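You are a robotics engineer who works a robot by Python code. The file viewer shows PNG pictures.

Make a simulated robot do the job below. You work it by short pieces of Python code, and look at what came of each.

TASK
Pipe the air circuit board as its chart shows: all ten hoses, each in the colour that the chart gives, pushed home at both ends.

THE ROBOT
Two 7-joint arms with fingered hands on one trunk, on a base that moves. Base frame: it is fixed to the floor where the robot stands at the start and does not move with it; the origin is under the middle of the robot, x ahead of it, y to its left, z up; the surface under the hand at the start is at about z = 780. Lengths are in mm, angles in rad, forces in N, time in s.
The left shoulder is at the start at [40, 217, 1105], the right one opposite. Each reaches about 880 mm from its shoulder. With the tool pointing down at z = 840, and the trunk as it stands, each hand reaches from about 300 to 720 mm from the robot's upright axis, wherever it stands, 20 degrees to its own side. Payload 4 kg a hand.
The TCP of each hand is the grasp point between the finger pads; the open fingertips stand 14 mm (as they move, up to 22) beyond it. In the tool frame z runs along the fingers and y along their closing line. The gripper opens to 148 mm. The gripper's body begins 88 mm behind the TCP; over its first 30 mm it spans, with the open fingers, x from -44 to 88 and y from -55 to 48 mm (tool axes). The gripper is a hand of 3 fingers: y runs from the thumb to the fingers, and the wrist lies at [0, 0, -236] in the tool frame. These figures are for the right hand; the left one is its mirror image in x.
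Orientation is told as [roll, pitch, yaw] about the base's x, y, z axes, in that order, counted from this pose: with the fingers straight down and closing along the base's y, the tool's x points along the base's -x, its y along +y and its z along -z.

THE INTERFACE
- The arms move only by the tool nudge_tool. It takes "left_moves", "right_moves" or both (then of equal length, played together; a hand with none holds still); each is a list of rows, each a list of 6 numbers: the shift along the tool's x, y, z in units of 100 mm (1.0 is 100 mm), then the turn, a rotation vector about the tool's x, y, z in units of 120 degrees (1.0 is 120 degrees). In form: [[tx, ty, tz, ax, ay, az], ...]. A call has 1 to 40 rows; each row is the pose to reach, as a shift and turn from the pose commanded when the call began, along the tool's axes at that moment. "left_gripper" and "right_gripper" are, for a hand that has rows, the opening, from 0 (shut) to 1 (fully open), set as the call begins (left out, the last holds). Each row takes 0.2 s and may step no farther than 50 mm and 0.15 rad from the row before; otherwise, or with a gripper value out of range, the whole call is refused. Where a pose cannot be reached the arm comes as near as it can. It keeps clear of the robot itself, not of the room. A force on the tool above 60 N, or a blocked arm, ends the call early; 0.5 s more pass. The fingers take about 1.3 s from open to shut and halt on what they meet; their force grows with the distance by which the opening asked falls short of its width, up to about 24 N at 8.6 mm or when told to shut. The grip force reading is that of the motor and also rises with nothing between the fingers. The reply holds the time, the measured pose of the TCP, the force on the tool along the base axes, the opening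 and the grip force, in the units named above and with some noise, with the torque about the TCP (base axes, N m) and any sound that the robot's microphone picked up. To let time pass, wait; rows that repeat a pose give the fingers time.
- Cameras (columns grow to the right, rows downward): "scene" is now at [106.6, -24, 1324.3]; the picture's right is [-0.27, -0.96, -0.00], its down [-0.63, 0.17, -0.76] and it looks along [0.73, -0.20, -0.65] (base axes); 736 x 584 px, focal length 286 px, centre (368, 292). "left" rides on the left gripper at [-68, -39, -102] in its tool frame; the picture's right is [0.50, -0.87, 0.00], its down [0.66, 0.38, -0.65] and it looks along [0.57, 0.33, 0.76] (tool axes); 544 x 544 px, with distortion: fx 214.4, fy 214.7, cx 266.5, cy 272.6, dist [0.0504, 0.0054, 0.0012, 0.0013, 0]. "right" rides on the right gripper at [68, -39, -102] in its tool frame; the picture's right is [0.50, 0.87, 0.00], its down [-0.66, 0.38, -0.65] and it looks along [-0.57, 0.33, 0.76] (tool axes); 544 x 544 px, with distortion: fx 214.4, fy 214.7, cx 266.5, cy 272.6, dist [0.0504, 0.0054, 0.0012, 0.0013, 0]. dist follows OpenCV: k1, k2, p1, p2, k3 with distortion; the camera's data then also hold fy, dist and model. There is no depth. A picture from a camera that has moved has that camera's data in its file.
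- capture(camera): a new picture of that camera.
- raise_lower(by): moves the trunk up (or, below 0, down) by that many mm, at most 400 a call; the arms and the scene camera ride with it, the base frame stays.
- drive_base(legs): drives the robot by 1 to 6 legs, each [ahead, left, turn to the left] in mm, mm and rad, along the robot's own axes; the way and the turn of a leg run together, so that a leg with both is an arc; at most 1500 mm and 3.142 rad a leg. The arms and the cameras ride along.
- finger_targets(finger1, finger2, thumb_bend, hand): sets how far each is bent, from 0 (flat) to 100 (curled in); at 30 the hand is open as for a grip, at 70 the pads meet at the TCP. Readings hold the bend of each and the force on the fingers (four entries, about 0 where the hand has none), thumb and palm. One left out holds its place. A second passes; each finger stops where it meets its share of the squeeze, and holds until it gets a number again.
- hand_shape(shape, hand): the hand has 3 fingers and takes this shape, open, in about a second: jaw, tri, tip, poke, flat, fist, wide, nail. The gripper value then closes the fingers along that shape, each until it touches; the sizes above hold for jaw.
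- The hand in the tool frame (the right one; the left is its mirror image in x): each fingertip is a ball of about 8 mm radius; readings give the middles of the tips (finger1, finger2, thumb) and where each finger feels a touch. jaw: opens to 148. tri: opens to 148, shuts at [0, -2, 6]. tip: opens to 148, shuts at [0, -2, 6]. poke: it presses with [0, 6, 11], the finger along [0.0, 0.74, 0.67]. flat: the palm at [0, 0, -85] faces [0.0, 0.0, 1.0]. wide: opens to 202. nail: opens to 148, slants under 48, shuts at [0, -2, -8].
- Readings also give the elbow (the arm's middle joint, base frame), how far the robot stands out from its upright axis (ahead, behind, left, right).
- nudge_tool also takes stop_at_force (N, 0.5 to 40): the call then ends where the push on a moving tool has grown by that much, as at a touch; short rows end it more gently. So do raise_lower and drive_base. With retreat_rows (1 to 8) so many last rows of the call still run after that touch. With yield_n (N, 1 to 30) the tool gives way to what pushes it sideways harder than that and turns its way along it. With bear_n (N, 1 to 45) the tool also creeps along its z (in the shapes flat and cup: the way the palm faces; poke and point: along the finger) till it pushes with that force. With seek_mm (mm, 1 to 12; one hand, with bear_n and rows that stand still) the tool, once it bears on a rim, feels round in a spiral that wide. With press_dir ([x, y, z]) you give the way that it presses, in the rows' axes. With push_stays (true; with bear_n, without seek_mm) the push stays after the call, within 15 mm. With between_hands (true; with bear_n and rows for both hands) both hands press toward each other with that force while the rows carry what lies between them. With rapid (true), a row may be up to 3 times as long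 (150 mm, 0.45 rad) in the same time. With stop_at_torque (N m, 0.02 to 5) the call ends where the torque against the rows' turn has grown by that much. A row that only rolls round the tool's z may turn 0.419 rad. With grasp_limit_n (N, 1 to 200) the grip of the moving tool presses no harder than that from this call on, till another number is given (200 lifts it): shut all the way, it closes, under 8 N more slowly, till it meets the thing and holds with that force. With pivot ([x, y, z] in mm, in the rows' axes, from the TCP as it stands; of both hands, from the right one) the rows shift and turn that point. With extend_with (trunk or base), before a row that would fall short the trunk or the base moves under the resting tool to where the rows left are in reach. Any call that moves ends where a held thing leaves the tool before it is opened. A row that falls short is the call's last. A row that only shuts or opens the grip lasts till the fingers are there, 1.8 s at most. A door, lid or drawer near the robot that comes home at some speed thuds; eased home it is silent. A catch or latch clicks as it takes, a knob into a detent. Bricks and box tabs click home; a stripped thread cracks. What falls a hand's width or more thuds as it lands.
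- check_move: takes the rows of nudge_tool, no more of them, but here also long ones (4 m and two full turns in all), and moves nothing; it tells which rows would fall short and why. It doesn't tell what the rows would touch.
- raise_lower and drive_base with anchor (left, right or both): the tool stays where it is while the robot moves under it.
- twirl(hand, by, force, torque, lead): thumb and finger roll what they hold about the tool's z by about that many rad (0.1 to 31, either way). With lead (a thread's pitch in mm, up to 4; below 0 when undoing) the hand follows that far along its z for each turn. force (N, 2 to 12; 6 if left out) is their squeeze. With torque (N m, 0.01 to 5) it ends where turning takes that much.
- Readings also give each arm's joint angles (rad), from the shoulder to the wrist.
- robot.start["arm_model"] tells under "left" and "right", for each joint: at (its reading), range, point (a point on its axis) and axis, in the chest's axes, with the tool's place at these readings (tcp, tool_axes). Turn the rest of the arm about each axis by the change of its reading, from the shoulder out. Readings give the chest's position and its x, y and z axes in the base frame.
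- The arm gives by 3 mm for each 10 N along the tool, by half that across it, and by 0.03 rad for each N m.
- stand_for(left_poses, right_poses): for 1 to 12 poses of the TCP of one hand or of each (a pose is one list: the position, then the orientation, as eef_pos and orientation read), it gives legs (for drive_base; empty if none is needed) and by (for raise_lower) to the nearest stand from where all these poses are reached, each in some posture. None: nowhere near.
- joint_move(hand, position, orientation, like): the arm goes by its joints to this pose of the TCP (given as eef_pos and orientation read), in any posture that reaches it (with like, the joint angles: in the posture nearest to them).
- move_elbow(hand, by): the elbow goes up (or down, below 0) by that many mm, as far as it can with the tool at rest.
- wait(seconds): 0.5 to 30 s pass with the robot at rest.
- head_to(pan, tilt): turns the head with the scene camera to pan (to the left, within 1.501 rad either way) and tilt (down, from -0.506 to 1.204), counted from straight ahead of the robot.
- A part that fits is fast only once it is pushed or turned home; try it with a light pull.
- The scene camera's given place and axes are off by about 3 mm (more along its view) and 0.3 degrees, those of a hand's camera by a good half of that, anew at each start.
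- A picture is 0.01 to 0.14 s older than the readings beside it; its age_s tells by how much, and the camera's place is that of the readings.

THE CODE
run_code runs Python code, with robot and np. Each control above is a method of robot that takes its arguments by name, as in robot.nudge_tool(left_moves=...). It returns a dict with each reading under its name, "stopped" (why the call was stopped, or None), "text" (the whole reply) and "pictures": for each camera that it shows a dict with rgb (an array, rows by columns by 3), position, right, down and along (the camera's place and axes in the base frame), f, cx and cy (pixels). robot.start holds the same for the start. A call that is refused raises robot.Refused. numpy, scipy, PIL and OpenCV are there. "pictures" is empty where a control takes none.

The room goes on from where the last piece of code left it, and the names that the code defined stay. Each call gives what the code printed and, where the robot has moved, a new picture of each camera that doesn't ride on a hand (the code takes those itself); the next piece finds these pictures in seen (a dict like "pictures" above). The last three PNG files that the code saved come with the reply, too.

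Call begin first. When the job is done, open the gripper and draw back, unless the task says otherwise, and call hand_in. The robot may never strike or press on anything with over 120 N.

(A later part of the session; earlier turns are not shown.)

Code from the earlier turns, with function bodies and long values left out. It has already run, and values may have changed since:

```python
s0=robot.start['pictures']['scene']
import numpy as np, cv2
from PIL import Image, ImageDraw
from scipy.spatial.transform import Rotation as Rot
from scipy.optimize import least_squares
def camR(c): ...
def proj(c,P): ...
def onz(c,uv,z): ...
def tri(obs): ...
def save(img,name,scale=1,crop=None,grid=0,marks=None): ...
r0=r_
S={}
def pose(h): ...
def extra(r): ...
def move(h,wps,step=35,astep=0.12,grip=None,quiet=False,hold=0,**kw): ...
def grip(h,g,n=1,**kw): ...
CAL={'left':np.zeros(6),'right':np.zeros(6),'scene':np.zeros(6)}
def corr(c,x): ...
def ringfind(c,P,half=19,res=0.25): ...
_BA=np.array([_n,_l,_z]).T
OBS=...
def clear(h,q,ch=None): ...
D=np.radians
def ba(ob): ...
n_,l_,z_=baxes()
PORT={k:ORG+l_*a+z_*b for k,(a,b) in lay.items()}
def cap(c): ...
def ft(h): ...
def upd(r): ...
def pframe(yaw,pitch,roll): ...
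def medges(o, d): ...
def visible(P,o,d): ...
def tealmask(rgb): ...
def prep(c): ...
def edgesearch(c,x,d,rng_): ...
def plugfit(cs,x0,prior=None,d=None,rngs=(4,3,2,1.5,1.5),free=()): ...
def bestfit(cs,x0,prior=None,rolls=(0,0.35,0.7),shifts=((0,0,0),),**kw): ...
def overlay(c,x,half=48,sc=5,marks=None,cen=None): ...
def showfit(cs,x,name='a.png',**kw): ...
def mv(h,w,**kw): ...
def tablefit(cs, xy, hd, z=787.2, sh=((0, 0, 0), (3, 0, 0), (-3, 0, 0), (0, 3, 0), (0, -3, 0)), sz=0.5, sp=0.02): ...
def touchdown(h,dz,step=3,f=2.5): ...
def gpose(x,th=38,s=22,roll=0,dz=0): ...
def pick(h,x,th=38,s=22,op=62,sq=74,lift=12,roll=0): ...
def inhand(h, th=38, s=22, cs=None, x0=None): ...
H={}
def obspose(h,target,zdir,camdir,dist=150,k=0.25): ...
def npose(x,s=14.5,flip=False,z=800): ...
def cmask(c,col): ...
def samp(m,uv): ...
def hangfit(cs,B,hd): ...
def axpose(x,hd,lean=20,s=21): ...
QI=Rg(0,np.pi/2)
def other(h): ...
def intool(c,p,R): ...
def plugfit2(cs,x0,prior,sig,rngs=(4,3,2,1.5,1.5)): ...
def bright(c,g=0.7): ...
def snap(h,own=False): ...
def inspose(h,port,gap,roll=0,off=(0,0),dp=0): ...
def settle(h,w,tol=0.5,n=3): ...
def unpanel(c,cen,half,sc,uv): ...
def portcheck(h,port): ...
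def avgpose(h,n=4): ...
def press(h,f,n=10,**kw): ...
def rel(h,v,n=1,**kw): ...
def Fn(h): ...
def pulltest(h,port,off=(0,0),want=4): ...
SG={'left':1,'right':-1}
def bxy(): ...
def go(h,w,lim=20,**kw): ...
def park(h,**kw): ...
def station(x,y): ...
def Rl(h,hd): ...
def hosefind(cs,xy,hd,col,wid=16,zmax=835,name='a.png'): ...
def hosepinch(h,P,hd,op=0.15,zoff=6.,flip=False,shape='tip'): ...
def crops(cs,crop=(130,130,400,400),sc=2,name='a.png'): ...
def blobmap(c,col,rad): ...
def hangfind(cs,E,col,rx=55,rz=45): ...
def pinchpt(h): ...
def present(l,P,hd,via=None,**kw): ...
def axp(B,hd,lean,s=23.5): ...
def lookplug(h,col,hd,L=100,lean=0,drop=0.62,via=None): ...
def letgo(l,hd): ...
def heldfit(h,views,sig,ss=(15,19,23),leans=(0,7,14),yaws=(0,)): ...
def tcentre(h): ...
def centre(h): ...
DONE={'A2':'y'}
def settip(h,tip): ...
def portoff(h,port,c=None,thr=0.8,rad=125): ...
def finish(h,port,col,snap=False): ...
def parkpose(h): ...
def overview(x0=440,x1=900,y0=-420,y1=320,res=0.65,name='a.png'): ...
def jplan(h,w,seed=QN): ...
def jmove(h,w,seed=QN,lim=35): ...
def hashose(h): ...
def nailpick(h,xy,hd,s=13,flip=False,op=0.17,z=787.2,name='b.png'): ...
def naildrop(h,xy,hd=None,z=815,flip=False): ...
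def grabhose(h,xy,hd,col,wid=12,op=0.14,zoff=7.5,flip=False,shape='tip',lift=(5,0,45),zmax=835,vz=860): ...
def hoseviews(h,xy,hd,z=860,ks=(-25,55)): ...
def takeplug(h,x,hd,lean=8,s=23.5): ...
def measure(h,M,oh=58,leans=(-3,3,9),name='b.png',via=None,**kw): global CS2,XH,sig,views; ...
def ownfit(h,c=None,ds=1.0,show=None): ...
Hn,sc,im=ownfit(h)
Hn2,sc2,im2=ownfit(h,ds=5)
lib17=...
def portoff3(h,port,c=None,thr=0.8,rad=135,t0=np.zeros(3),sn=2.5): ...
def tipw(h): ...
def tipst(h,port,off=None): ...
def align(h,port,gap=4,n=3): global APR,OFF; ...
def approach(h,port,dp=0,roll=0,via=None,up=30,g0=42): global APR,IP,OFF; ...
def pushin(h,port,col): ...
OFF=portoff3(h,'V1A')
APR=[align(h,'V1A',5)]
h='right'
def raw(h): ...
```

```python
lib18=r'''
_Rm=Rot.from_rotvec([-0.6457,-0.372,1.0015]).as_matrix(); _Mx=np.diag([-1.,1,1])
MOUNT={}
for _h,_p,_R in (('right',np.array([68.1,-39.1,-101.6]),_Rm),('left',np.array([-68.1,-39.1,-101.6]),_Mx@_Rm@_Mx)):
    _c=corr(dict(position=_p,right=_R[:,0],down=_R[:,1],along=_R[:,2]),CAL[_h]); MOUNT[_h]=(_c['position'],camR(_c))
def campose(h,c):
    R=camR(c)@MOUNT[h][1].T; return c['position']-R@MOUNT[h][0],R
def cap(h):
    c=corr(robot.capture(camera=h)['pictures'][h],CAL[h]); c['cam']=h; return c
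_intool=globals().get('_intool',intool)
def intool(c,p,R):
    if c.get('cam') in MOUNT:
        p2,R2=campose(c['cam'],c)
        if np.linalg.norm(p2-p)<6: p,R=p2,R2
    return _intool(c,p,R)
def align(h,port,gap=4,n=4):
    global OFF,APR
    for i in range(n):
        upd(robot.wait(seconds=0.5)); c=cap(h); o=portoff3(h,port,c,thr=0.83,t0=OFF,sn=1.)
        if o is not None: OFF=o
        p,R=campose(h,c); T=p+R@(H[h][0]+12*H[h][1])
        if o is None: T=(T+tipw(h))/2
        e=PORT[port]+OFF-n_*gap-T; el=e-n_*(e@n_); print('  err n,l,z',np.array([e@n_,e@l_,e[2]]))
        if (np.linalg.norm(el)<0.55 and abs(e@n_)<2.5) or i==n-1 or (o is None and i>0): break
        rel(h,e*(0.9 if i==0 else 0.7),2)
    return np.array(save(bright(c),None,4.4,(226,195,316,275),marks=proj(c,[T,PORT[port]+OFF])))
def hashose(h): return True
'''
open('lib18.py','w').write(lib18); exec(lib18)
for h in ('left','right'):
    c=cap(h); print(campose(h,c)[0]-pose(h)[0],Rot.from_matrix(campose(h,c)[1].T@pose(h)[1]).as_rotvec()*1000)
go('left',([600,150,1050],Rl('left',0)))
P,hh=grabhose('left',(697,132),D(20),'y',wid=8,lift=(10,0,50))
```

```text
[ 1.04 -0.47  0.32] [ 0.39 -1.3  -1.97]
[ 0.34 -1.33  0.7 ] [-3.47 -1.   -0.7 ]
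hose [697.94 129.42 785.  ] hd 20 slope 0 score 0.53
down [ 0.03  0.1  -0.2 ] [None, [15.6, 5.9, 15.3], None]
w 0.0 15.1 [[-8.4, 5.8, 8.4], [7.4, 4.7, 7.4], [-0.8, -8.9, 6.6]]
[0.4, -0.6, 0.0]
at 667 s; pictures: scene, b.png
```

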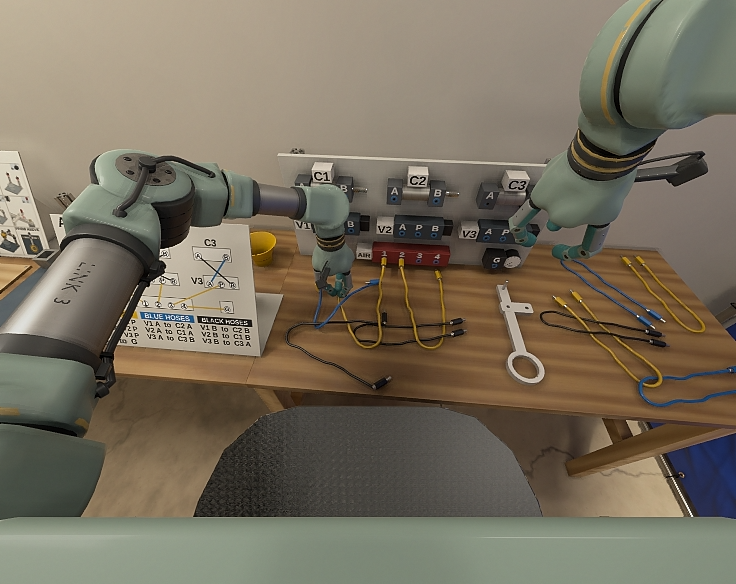

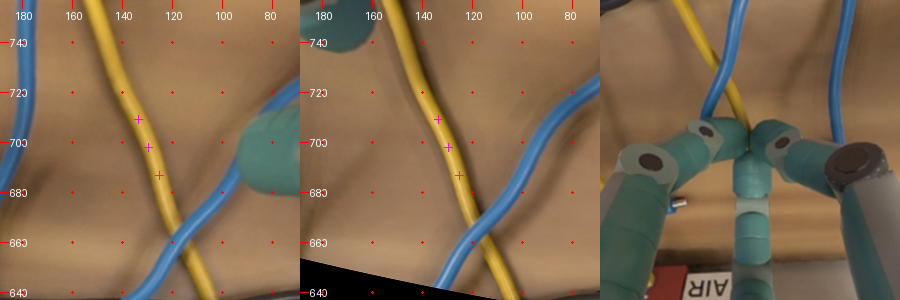

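```python
present('left',(670,130,905),D(-100))
x,hd=lookplug('right','y',D(-80),L=85,lean=20,drop=0.55)
```

```text
lifter F [0.24, -0.32, -0.22]
blob [705.92  65.83 861.35] 0.69
hang [706.    65.09 853.44] [-0.    0.03 -1.  ] 0.73
rel [ 33.25 -62.48 -39.75] hd -62
at 679 s; pictures: scene, a.png
```

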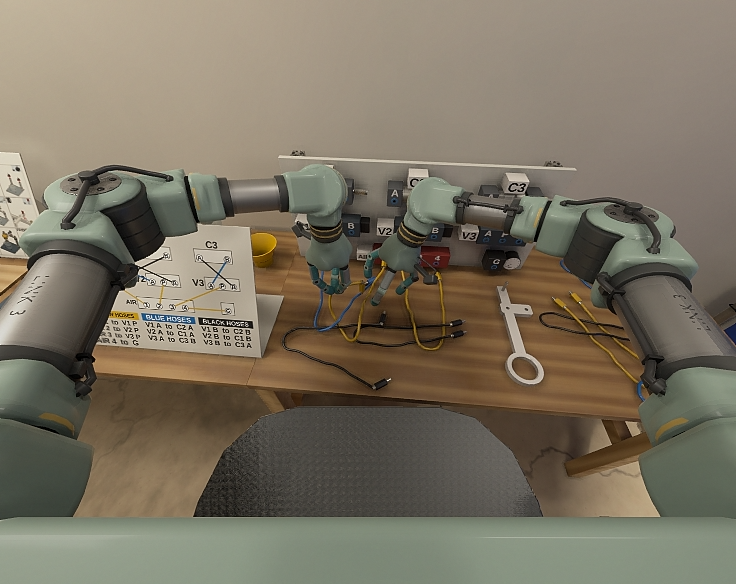

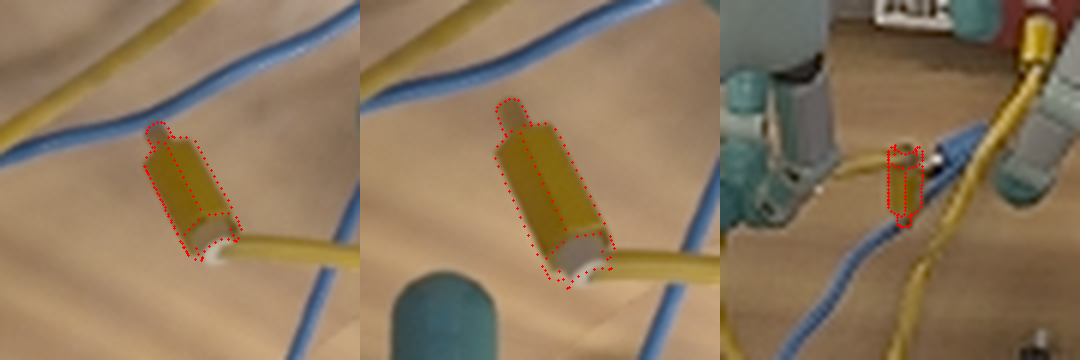

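```python
takeplug('right',x,D(-72),lean=22)
grip('left',0.25,n=3); p,R=pose('left'); mv('left',[(p+[-8,10,35],R),(p+[-70,25,80],R)])
measure('right',(700,15,915),oh=45,leans=(2,8,14))
park('left')
```

```text
hang [703.75  64.74 852.5 ] [-0.    0.01 -1.  ] 0.7
recentre [ 2.75  1.68 -1.26] 0.68
w 10.5 [20.4, 21.0] centre [0.71 2.46 4.63] 6.7
top [(np.float64(0.58), [1.1, 2.1, 39.5]), (np.float64(0.52), [2.1, 1.8, 37.0]), (np.float64(0.51), [0.7, 0.4, 39.2])]
held: s 22.9 yaw 0.1 pitch 0.6 score 0.57 shifts [ 0.6  -1.25  1.57 -0.33  0.19  0.11] tip [ 0.9   2.1  39.51]
left [1.733, 0.604, -2.473, 2.059, -0.394, -0.808, -2.997]
at 715 s; pictures: scene, a.png, b.png
```

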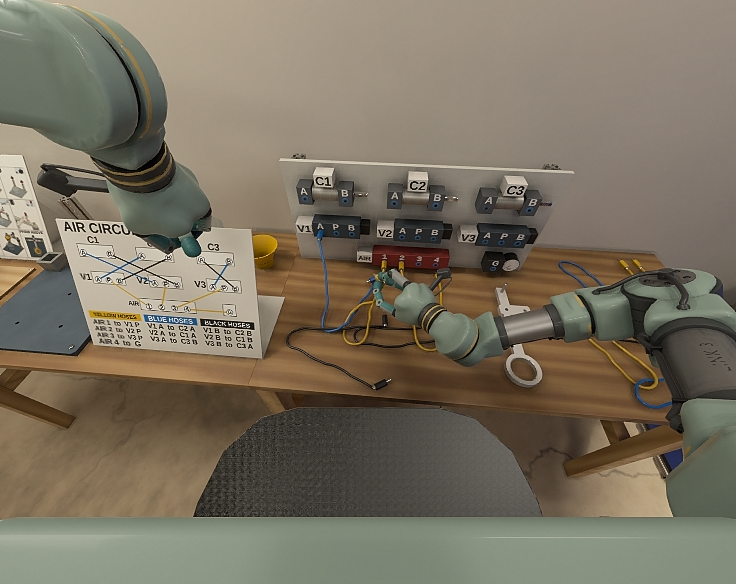

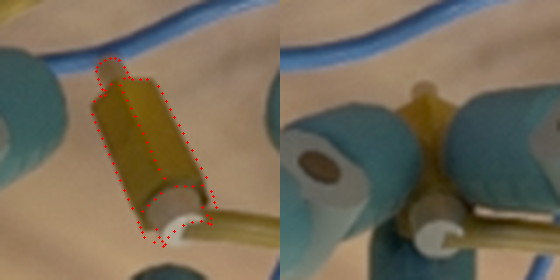

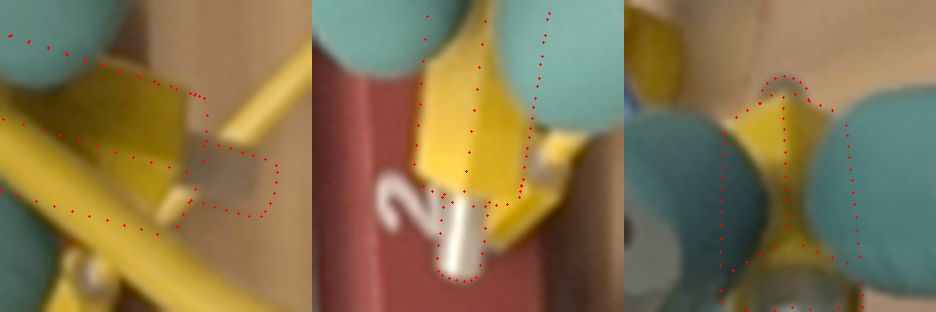

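```python
h='right'; settip(h,(1.5,1.8,38.0))
station(130,100)
approach(h,'V1P',dp=0,up=10)
ok=pushin(h,'V1P','y')
```

```text
base [131.3  97.7] 0.0 
off3 n,l,z [-0.03 -0.2  -2.12] ['V1P', 'V1B', 'C1A', 'C1B'] res 0.26
own [(0.59, [-0.9, 2.3, 38.5]), (0.57, [-0.5, 2.0, 38.2]), (0.56, [-1.0, 2.4, 38.5])] was [ 1.5  1.8 38. ]
off3 n,l,z [-0.71  0.15 -0.47] ['V1B', 'C1A', 'C1B'] res 0.18
  err n,l,z [-0.39  0.96  1.66]
off3 n,l,z [ 0.72 -1.01 -0.27] ['V1B', 'C1A', 'C1B'] res 0.22
  err n,l,z [-0.53  0.93  0.12]
off3 n,l,z [ 0.19 -0.55 -1.33] ['V1B', 'C1A', 'C1B'] res 0.19
  err n,l,z [-0.39 -0.24 -0.16]
tip depth -1.7 lat 0.6 z -0.8 F [-1.  1. -0.]
on the rim
at 730 s; pictures: scene, a.png
```

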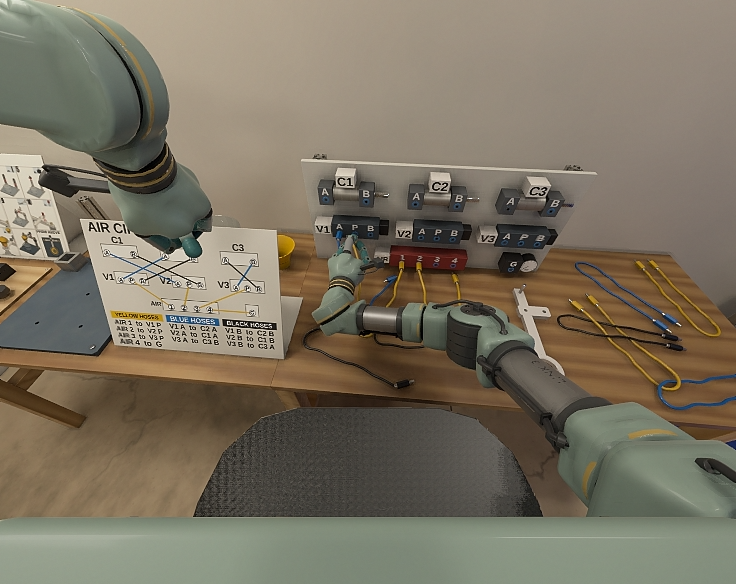

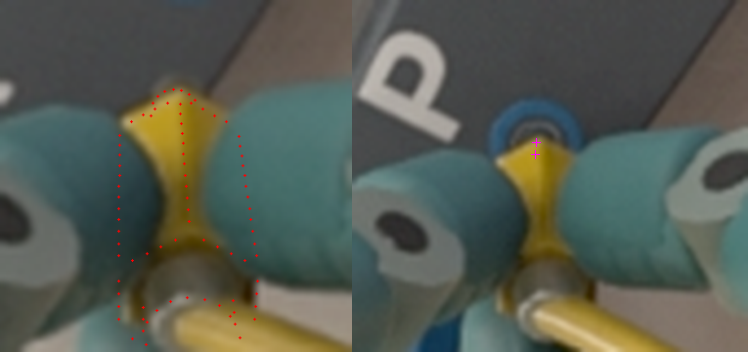

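```python
def seek(h,port,mm=4,f=10):
    r=press(h,f,n=3,seek_mm=mm); upd(robot.wait(seconds=0.5)); return tipst(h,port),('snap' in r['text'])
def pushin(h,port,col):
    r=rel(h,n_*15,10,stop_at_force=6); upd(robot.wait(seconds=0.5)); d=tipst(h,port); sn='snap' in r['text']
    if d<2.5:
        d,sn=seek(h,port)
        if d<3.5: print('still on the rim'); Image.fromarray(np.hstack(APR)).save('a.png'); return False
    return finish(h,port,col,sn)
src=open('lib17.py').read(); src=src[src.index('def approach'):src.index('def pushin')]
src=src.replace("Hn,sc,im=ownfit(h,c0); d=np.linalg.norm(Hn[0]+12*Hn[1]-H[h][0]-12*H[h][1])\n    if sc>0.5 and d<3.5: H[h]=Hn","im=ownview(h,c0)")
def ownview(h,c):
    p,R=campose(h,c); o,a=H[h]; aw=R@a; x=np.r_[p+R@o,np.arctan2(aw[1],aw[0]),np.arcsin(aw[2]),XH[5]]
    return overlay(bright(c),x,22,8,cen=x[:3])
exec(src); open('lib19.py','w').write(src)
settip(h,(1.5,1.8,38.0))
rel(h,-n_*5,2); APR=[align(h,'V1P',4)]
ok=pushin(h,'V1P','y')
```

```text
off3 n,l,z [-1.26 -0.59 -0.84] ['V1B', 'C1A', 'C1B'] res 0.19
  err n,l,z [ 1.63  2.93 -0.72]
off3 n,l,z [-0.56  0.18 -1.53] ['V1B', 'C1A', 'C1B'] res 0.19
  err n,l,z [ 0.33  0.39 -0.14]
tip depth 4.8 lat -0.1 z -0.4 F [-1.3 -0.7 -0.8]
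press 17 right joints allow a turn about the tool's z of: [4.363, -2.793]
tip depth 7.7 lat -0.1 z 0.9 F [-14.1  -2.9   0.3]
press 22 right joints allow a turn about the tool's z of: [4.363, -2.793]
tip depth 8.1 lat 1.0 z 2.0 F [-20.6  -4.4   0.7]
NO SNAP
at 743 s; pictures: scene, a.png
```

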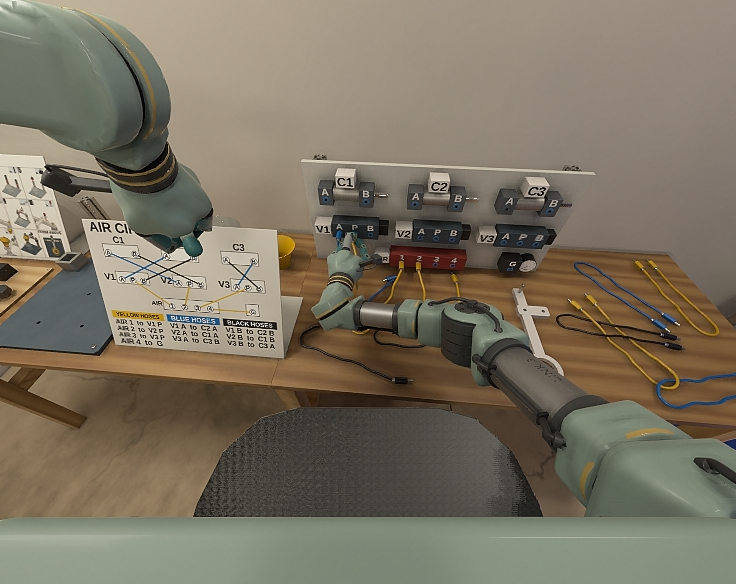

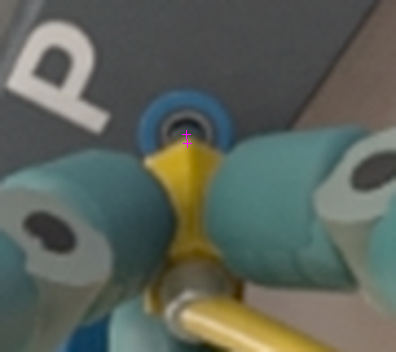

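```python
rel(h,-l_*0.8); tipst(h,'V1P'); ft(h)
for f in (22,27):
    r=press(h,f); d=tipst(h,'V1P')
    if 'snap' in r['text']: break
ft(h); crops([cap(h)],(206,180,326,300),4)
```

```text
tip depth 8.3 lat 0.9 z 1.8 F [-21.5  -4.3   1.9]
t 743.9 [68.0, 69.0, 68.0] [[11.2, 7.3, 3.1], [-10.2, 7.0, 3.9], [-0.6, -7.7, 4.8]] [26.8, 23.4, 0.0] touch [[7.7, 5.1, 4.2], [-5.6, 3.5, 4.5], [0.1, -3.8, 5.2]] F [-21.2, -3.0, 1.8]
press 22  heard: snap
tip depth 12.0 lat 0.3 z 1.5 F [-20.3  -4.    1.8]
t 746.6 [68.0, 69.0, 68.0] [[11.2, 7.3, 3.1], [-8.9, 6.9, 3.9], [-0.1, -8.5, 4.7]] [26.8, 23.4, 0.0] touch [[7.8, 4.2, 4.0], [-5.6, 4.2, 3.9], [0.4, -3.8, 5.5]] F [-21.7, -2.5, 2.6]
at 747 s; pictures: scene, a.png
```

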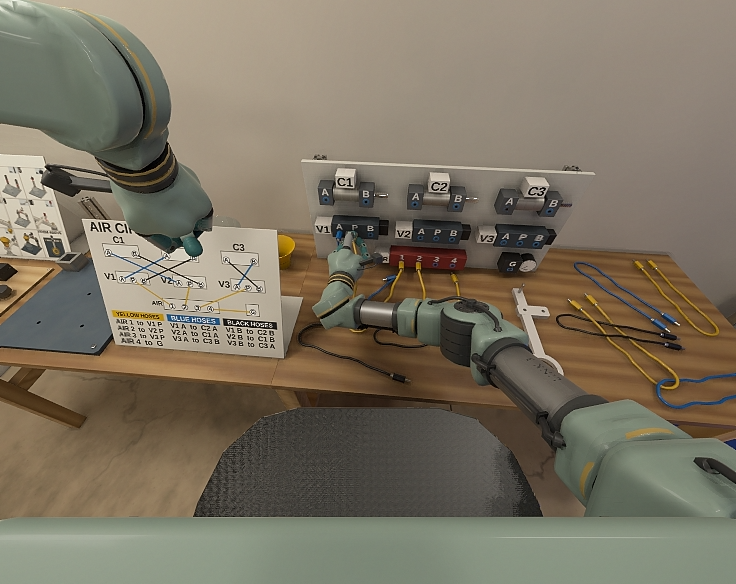

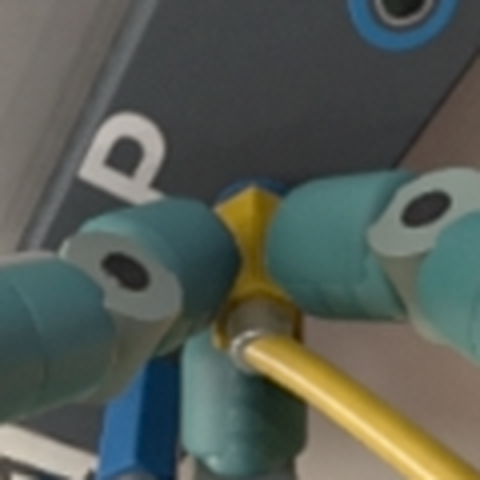

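```python
lib20=r'''
def press(h,f,n=10,**kw):
    p,R=pose(h)
    r=upd(robot.nudge_tool(**{h+'_moves':[[0]*6]*n},bear_n=f,press_dir=list(map(float,R.T@n_)),**kw))
    print('press',f,' | '.join(t for t in extra(r).split(' | ') if 'joints allow' not in t),end=' '); return r
def pulltest(h,port,off=None,want=4):
    for i in range(8):
        f=Fn(h)
        if f>want-1: break
        rel(h,-n_*min(4.5,max(0.8,(want-f)*0.3)),2)
        if (tipw(h)-PORT[port]-OFF)@n_<7.5: tipst(h,port); print('CAME OUT?'); return False
    tipst(h,port); ok=Fn(h)>want-1.2
    rel(h,n_*Fn(h)*0.35,1); return ok
def finish(h,port,col,snap=False):
    for f in (19,25,30):
        if snap: break
        r=press(h,f); d=tipst(h,port); snap=('snap' in r['text'] or 'click' in r['text'])
    if not snap: print('NO SNAP'); Image.fromarray(np.hstack(APR)).save('a.png'); return False
    press(h,21,n=5); tipst(h,port)
    ok=pulltest(h,port); print('pull ok',ok)
    if not ok: return False
    DONE[port]=col
    grip(h,0.17,n=3); p,R=pose(h)
    r=move(h,(p-n_*28+[0,0,5],R),step=7,stop_at_force=5,quiet=True); c=cap(h)
    Image.fromarray(np.hstack(APR+[np.array(save(bright(c),None,3.2,(216,170,326,280)))])).save('a.png')
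    if r['stopped']: raise RuntimeError('caught')
    r=move(h,(p-n_*70+[0,0,45],R),step=12,stop_at_force=5,quiet=True)
    if r['stopped']: raise RuntimeError('caught')
    return True
'''
open('lib20.py','w').write(lib20); exec(lib20)
ok=finish(h,'V1P','y',True)
park('right'); station(130,0); s=overview(440,880,-420,320,res=0.65,name='b.png')
```

```text
press 21  tip depth 12.0 lat 0.3 z 1.5 F [-21.3  -4.5   2.3]
tip depth 11.0 lat -1.3 z 0.7 F [4.4 0.4 0.6]
pull ok True
base [132.6   0.8] 0.006
at 769 s; pictures: scene, a.png, b.png
```

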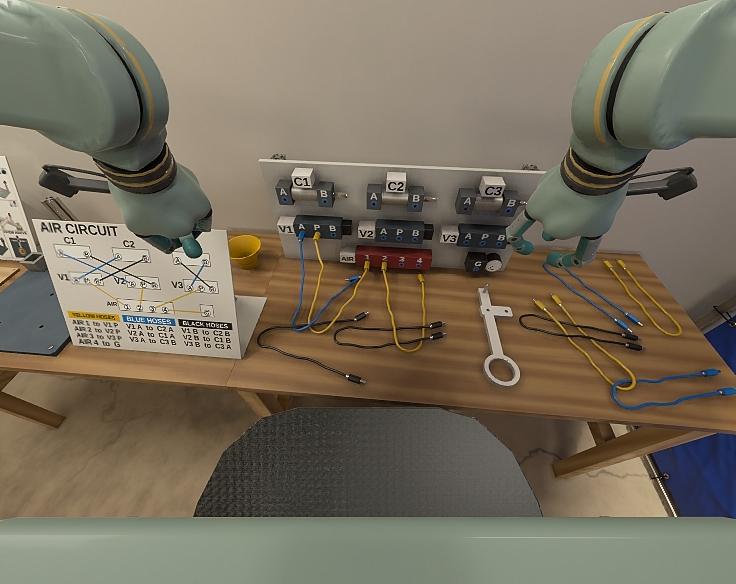

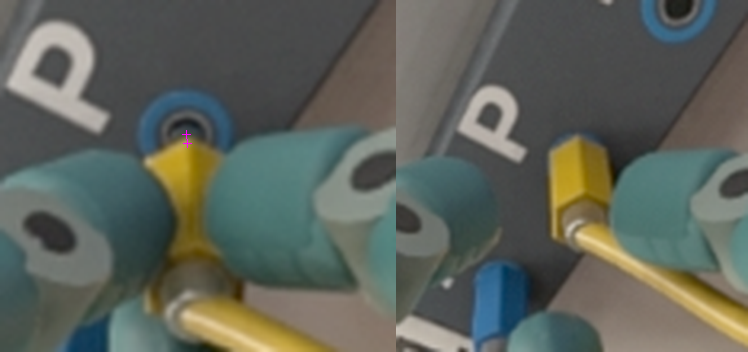

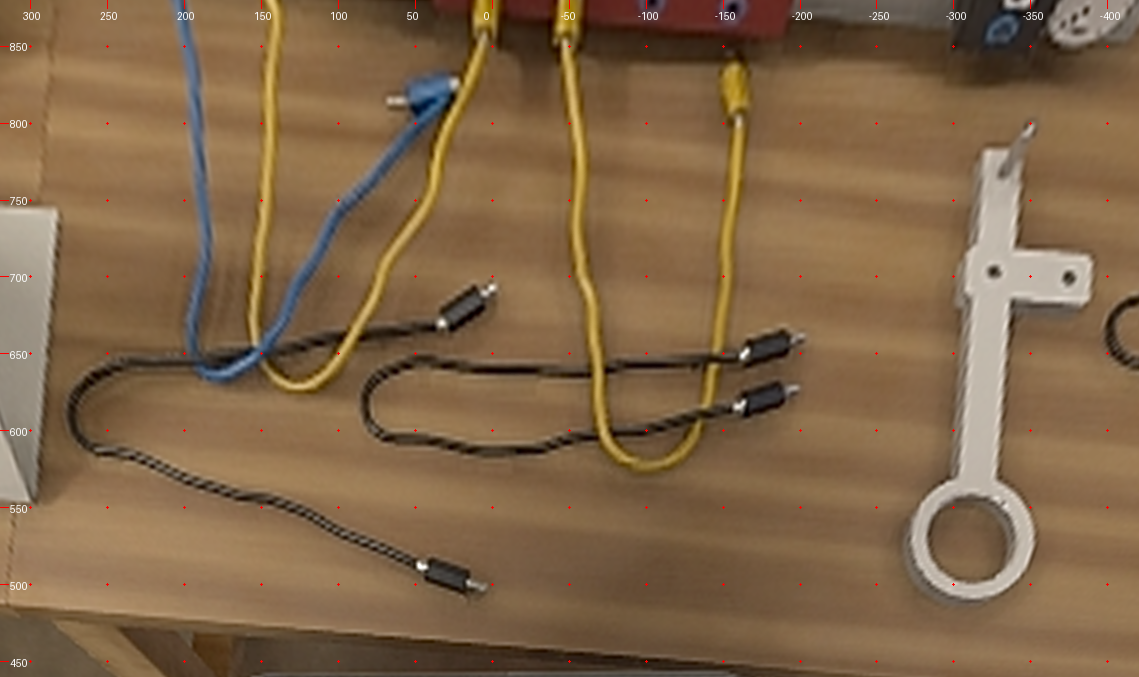

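```python
go('left',([560,170,1000],Rl('left',D(-60))))
P,hh=grabhose('left',(551,150),D(-110),'k',wid=10,lift=(10,0,50))
```

```text
hose [558.52 147.26 788.  ] hd -100 slope 0.15 score 0.02
down [ 0.23  0.1  -0.9 ] [[-13.7, 10.5, 15.5], None, None]
w 0.0 15.1 [[-5.2, 3.8, 7.4], [4.0, 4.1, 5.6], [0.6, -7.9, 7.1]]
[-0.4, -0.3, 0.6]
at 786 s; pictures: scene, b.png
```

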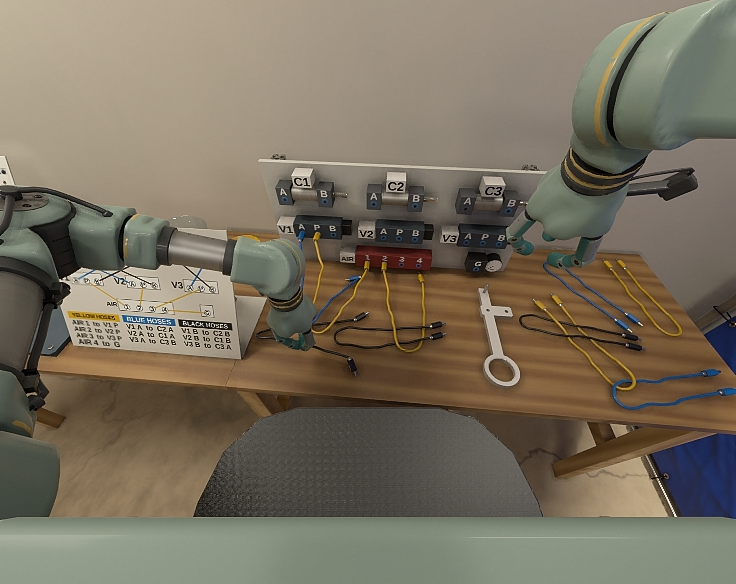

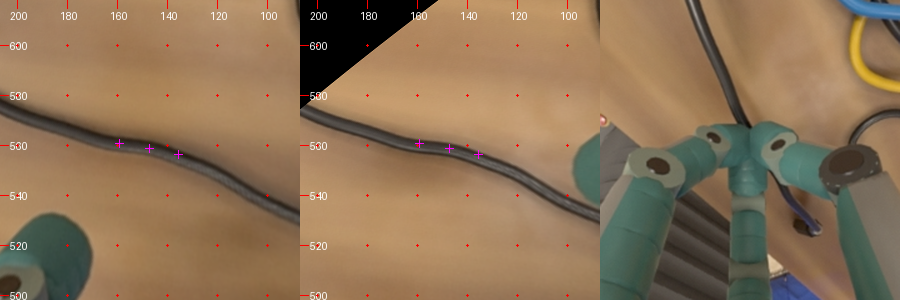

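```python
src=open('lib9.py').read(); src=src[:src.index('def samp')].replace("sg((62-V)/6)*np.maximum(sg((95-Ss)/10),sg((22-V)/3))","np.maximum(sg((100-V)/6)*sg((100-Ss)/8),sg((24-V)/3))")
exec(src); open('lib21.py','w').write(src)
h='left'; R=Rl(h,D(-95)); ims=[]
for P in ([580,150,960],[580,140,1080],[570,120,1190]):
    go(h,(P,R),step=14); upd(robot.wait(seconds=0.5)); print(S['left_mean force']); ims.append(np.array(save(cap('scene'),None,1.6,(180,120,460,420))))
Image.fromarray(np.hstack(ims)).save('a.png')
```

```text
[0.02, 0.12, -0.55]
[0.09, -0.17, -0.38]
[-0.2, 0.03, -0.51]
at 796 s; pictures: scene, a.png
```

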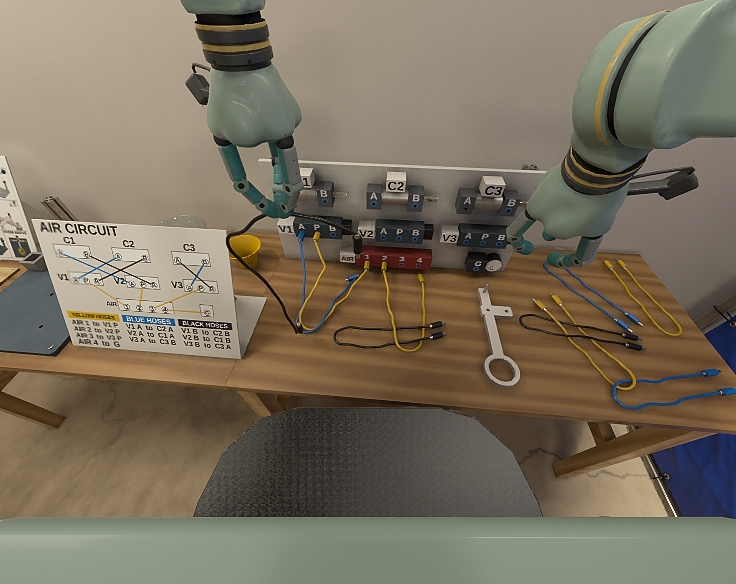

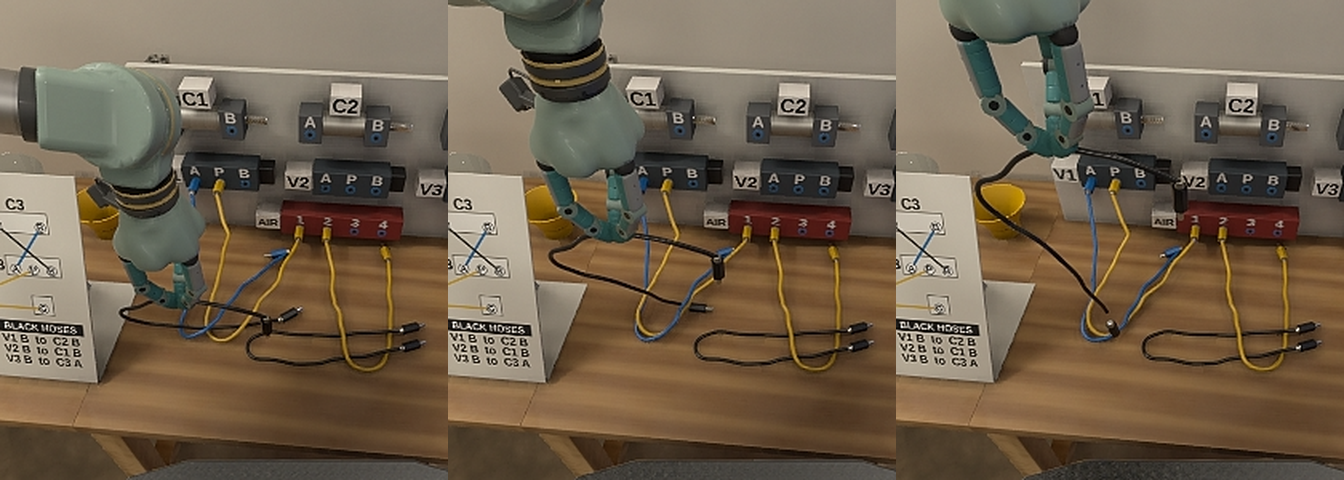

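```python
ims=[]
for P in ([550,100,1240],[560,90,1120],[580,110,1000]):
    go(h,(P,R),step=10); upd(robot.wait(seconds=1.5)); print(S['left_mean force']); ims.append(np.array(save(cap('scene'),None,1.6,(180,120,460,420))))
Image.fromarray(np.hstack(ims)).save('a.png')
```

```text
left p [ 562.3  112.9 1207.6] o [-0.003, -0.004, 1.476] F [0.2, 0.2, -0.2] w 0.0 gf 14.7 | left hand out of reach, approached as far as the arm can: row 3 (row 3: joint 5 at its end (1 is at the shoulder); short by 9.0 mm and 0.0 rad) | left joints allow a turn about the tool's z of: [1.745, -4.538]
Traceback (most recent call last):
  File "code93", line 4, in <module>
    go(h,(P,R),step=10); upd(robot.wait(seconds=1.5)); print(S['left_mean force']); ims.append(np.array(save(cap('scene'),None,1.6,(180,120,460,420))))
    ~~^^^^^^^^^^^^^^^^^
RuntimeError: fell short
at 800 s; pictures: scene
```

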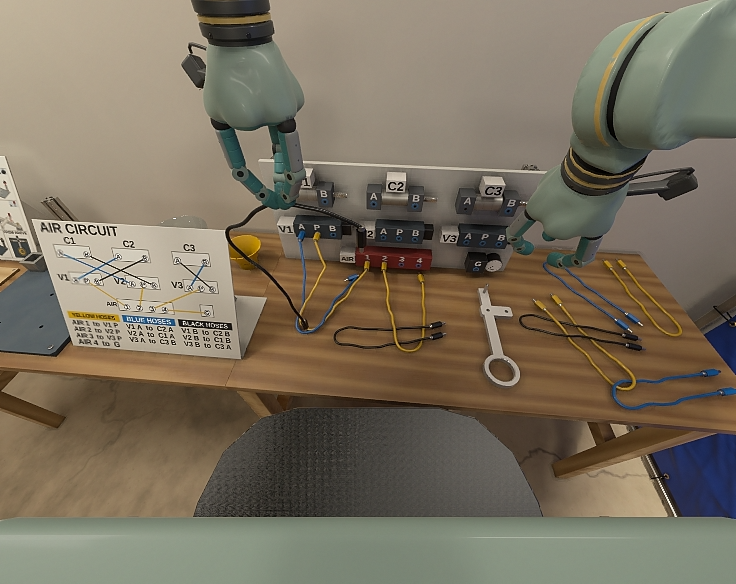

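```python
ims=[]
for P in ([555,95,1150],[560,90,1050],[640,120,915]):
    go(h,(P,R),step=10); upd(robot.wait(seconds=1.5)); print(S['left_mean force']); ims.append(np.array(save(cap('scene'),None,1.3,(180,140,460,420))))
Image.fromarray(np.hstack(ims)).save('b.png')
x,hd=lookplug('right','k',D(-90),L=120,lean=5,drop=0.45)
```

```text
[-0.14, 0.09, -0.28]
[-0.05, 0.17, -0.22]
[-0.16, -0.21, -0.21]
blob [641.7   16.22 843.1 ] 0.43
hang [642.73  17.8  835.1 ] [ 0.02  0.03 -1.  ] 0.73
rel [  -1.  -104.6  -65. ] hd -91
at 821 s; pictures: scene, b.png, a.png
```

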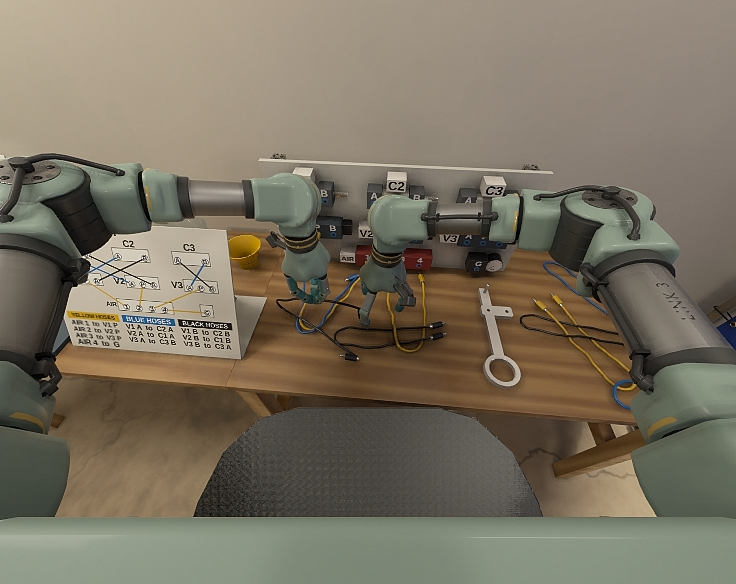

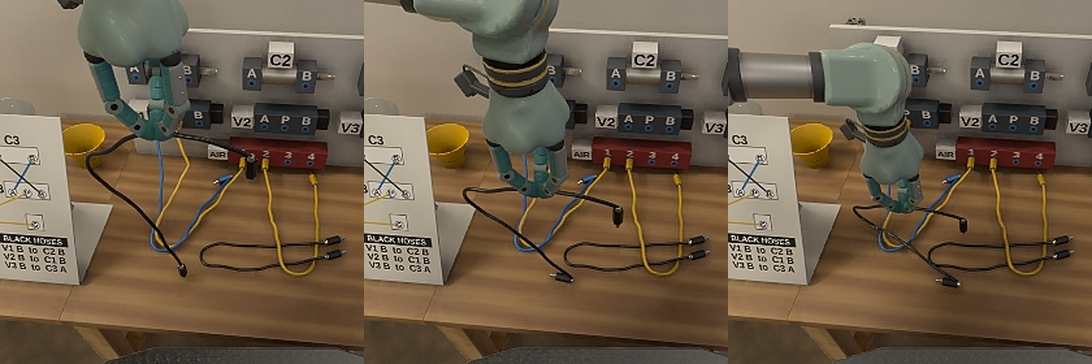

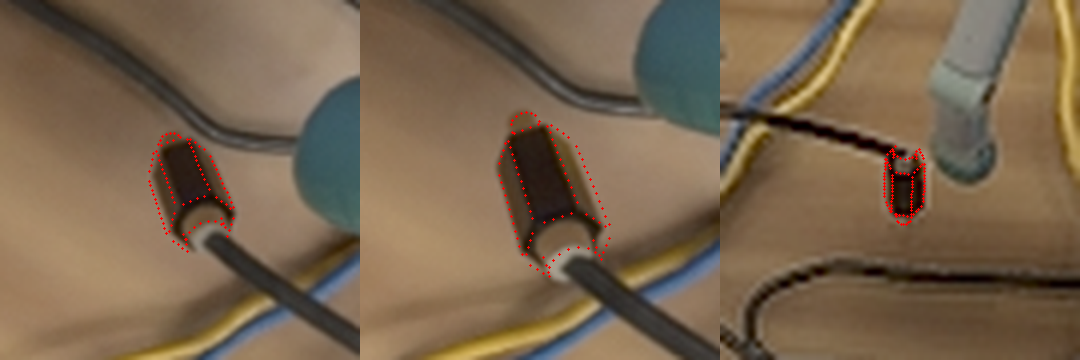

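```python
def letgo(l):
    grip(l,0.25,n=3); p,R=pose(l); s=SG[l]; mv(l,[(p+[-5,s*10,35],R),(np.r_[min(p[0]-30,610),min(p[1]+s*30,165),p[2]+80],R)])
takeplug('right',x,D(-95),lean=3)
letgo('left')
measure('right',(700,10,915),oh=45)
park('left')
```

```text
NOT MOVED right {'board': 148, 'chart': 242, 'table': 181, 'arm': 0} [0. 0.]
Traceback (most recent call last):
  File "code95", line 4, in <module>
    takeplug('right',x,D(-95),lean=3)
    ~~~~~~~~^^^^^^^^^^^^^^^^^^^^^^^^^
RuntimeError: clearance
at 821 s; pictures: none, as the robot has not moved
```

```python
takeplug('right',x,D(-95),lean=12)
letgo('left')
measure('right',(700,10,915),oh=45)
park('left')
```

```text
hang [644.27  18.5  832.63] [ 0.01  0.01 -1.  ] 0.78
recentre [ 0.78  0.38 -1.65] 0.76
w 11.4 [21.3, 21.3] centre [ 1.99 -0.26  5.  ] 6.7
top [(np.float64(0.64), [1.9, -4.3, 39.8]), (np.float64(0.63), [1.6, -4.3, 39.8]), (np.float64(0.56), [1.9, -4.0, 40.2])]
held: s 23.6 yaw -0.3 pitch 6.8 score 0.60 shifts [-0.25 -0.05  0.27 -0.61  0.1   0.01] tip [ 1.88 -4.29 40.29]
left [1.735, 0.731, -2.477, 2.047, -0.534, -0.686, -3.0]
at 858 s; pictures: scene, a.png, b.png
```

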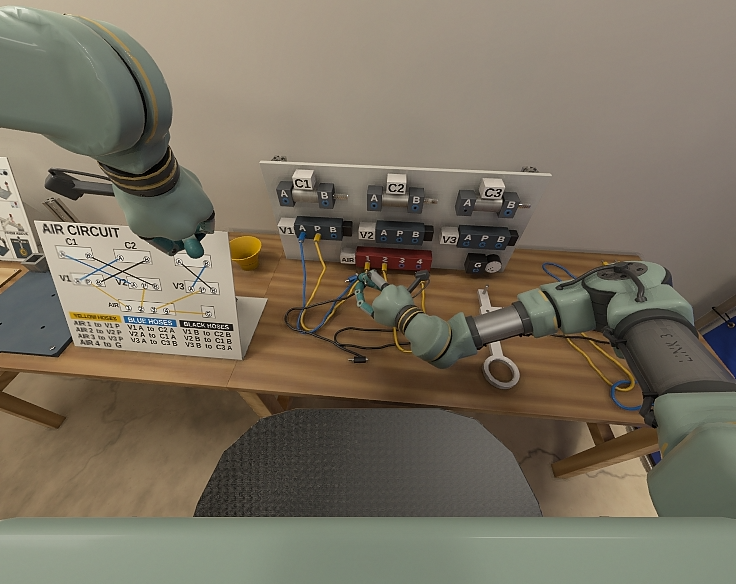

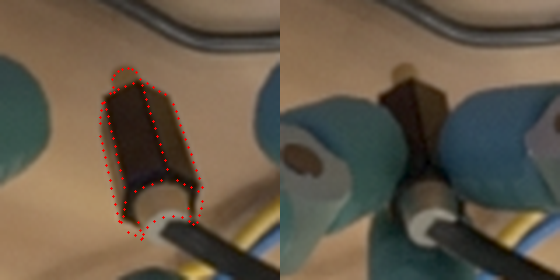

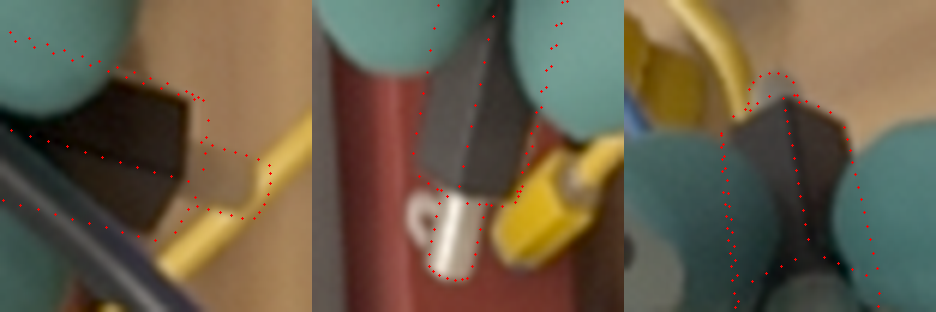

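```python
h='right'; station(130,55)
approach(h,'V1B',dp=0,up=10)
ok=pushin(h,'V1B','k')
if ok: park('right')
```

```text
base [130.8  52.6] -0.003 
off3 n,l,z [-1.02 -0.39 -0.07] ['V1B', 'C1B'] res 0.12
off3 n,l,z [-1.02 -0.75 -0.38] ['C1B'] res 0.0
  err n,l,z [ 0.41 -1.39 -0.31]
off3 n,l,z [-1.02 -0.12 -1.68] ['C1B'] res 0.0
  err n,l,z [-0.8   0.08 -0.31]
tip depth 7.6 lat 0.6 z 0.5 F [-1.8  0.7  0.6]
press 19 heard: snap tip depth 15.3 lat 2.8 z 1.9 F [-13.7  -1.5   1. ]
press 21  tip depth 15.6 lat 3.0 z 1.9 F [-20.8  -3.8   2.3]
tip depth 14.3 lat 0.5 z -0.1 F [3.7 1.  0. ]
pull ok True
at 896 s; pictures: scene, a.png
```

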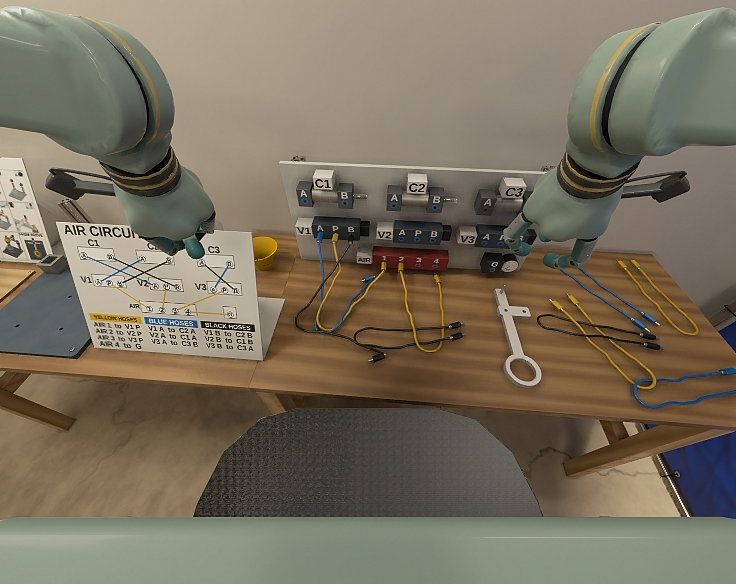

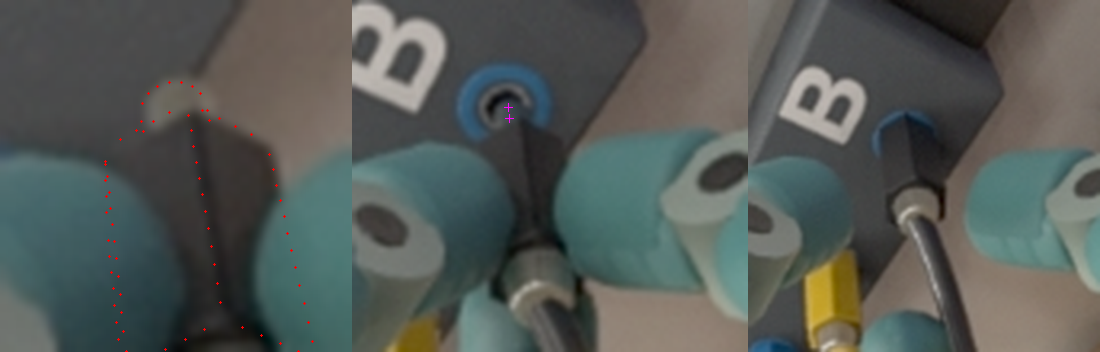

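```python
s0c=corr(s0,CAL['scene']); r0c=corr(r0,CAL['right'])
for uv in [(556,362),(600,425),(650,490)]: print('floor',onz(s0c,uv,30))
r=upd(robot.head_to(pan=-0.8,tilt=0.6)); sA=cap('scene')
station(130,-200); sB=cap('scene')
r=upd(robot.head_to(pan=0,tilt=0.85))
Image.fromarray(np.hstack([np.array(save(sA,None,1.1,grid=50)),np.array(save(sB,None,1.1,grid=50))])).save('a.png')
print(S['stands out'])
```

```text
floor [  718.09 -1251.13    30.  ]
floor [  383.99 -1191.11    30.  ]
floor [  133.43 -1164.1     30.  ]
base [ 130.5 -199.1] -0.001 
[470.0, 276.0, 518.0, 538.0]
at 901 s; pictures: scene, a.png
```

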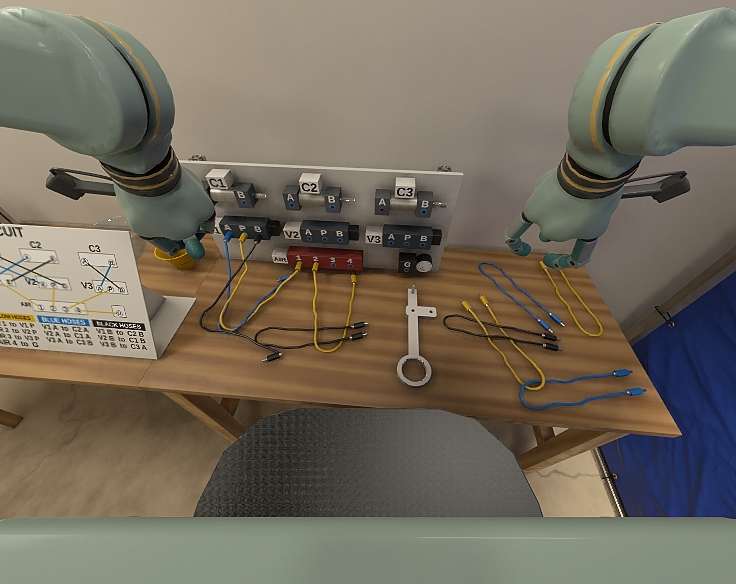

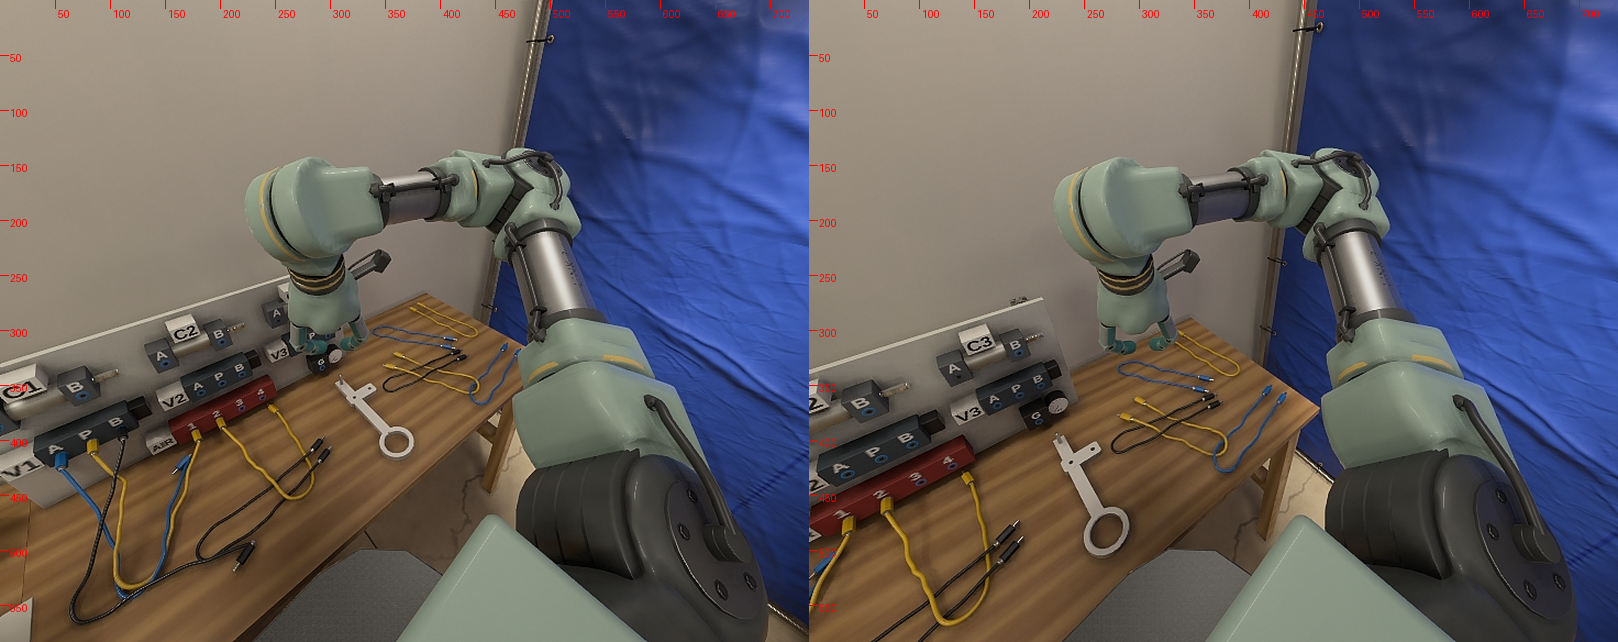

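```python
print('eyelet',tri([(sA,(550/1.1,39/1.1)),(sB,((1319-809)/1.1,27/1.1))]))
print('floor edge',[onz(seen_c,uv,30) for seen_c in [cap('scene')] for uv in [(600,440),(625,512)]])
OBS['tarp']=(np.array([300,-1200,1000.]),_BA,np.array([1000,40,1000]))
OBS['wall']=(np.array([1075,-98,1200.]),_BA,np.array([50,2000,1000]))
station(130,-400); print(clear('right',S['right_joint angles']))
s=overview(400,960,-900,-220,res=0.6)
```

```text
eyelet (array([  776.16, -1208.92,  1579.34]), [0.0, 0.0])
floor edge [array([  563.18, -1226.75,    30.  ]), array([  311.22, -1190.07,    30.  ])]
base [ 130.8 -399.7] 0.005 
{'board': 343, 'chart': 900, 'table': 407, 'tarp': 223, 'wall': 419, 'arm': 282}
at 904 s; pictures: scene, a.png
```

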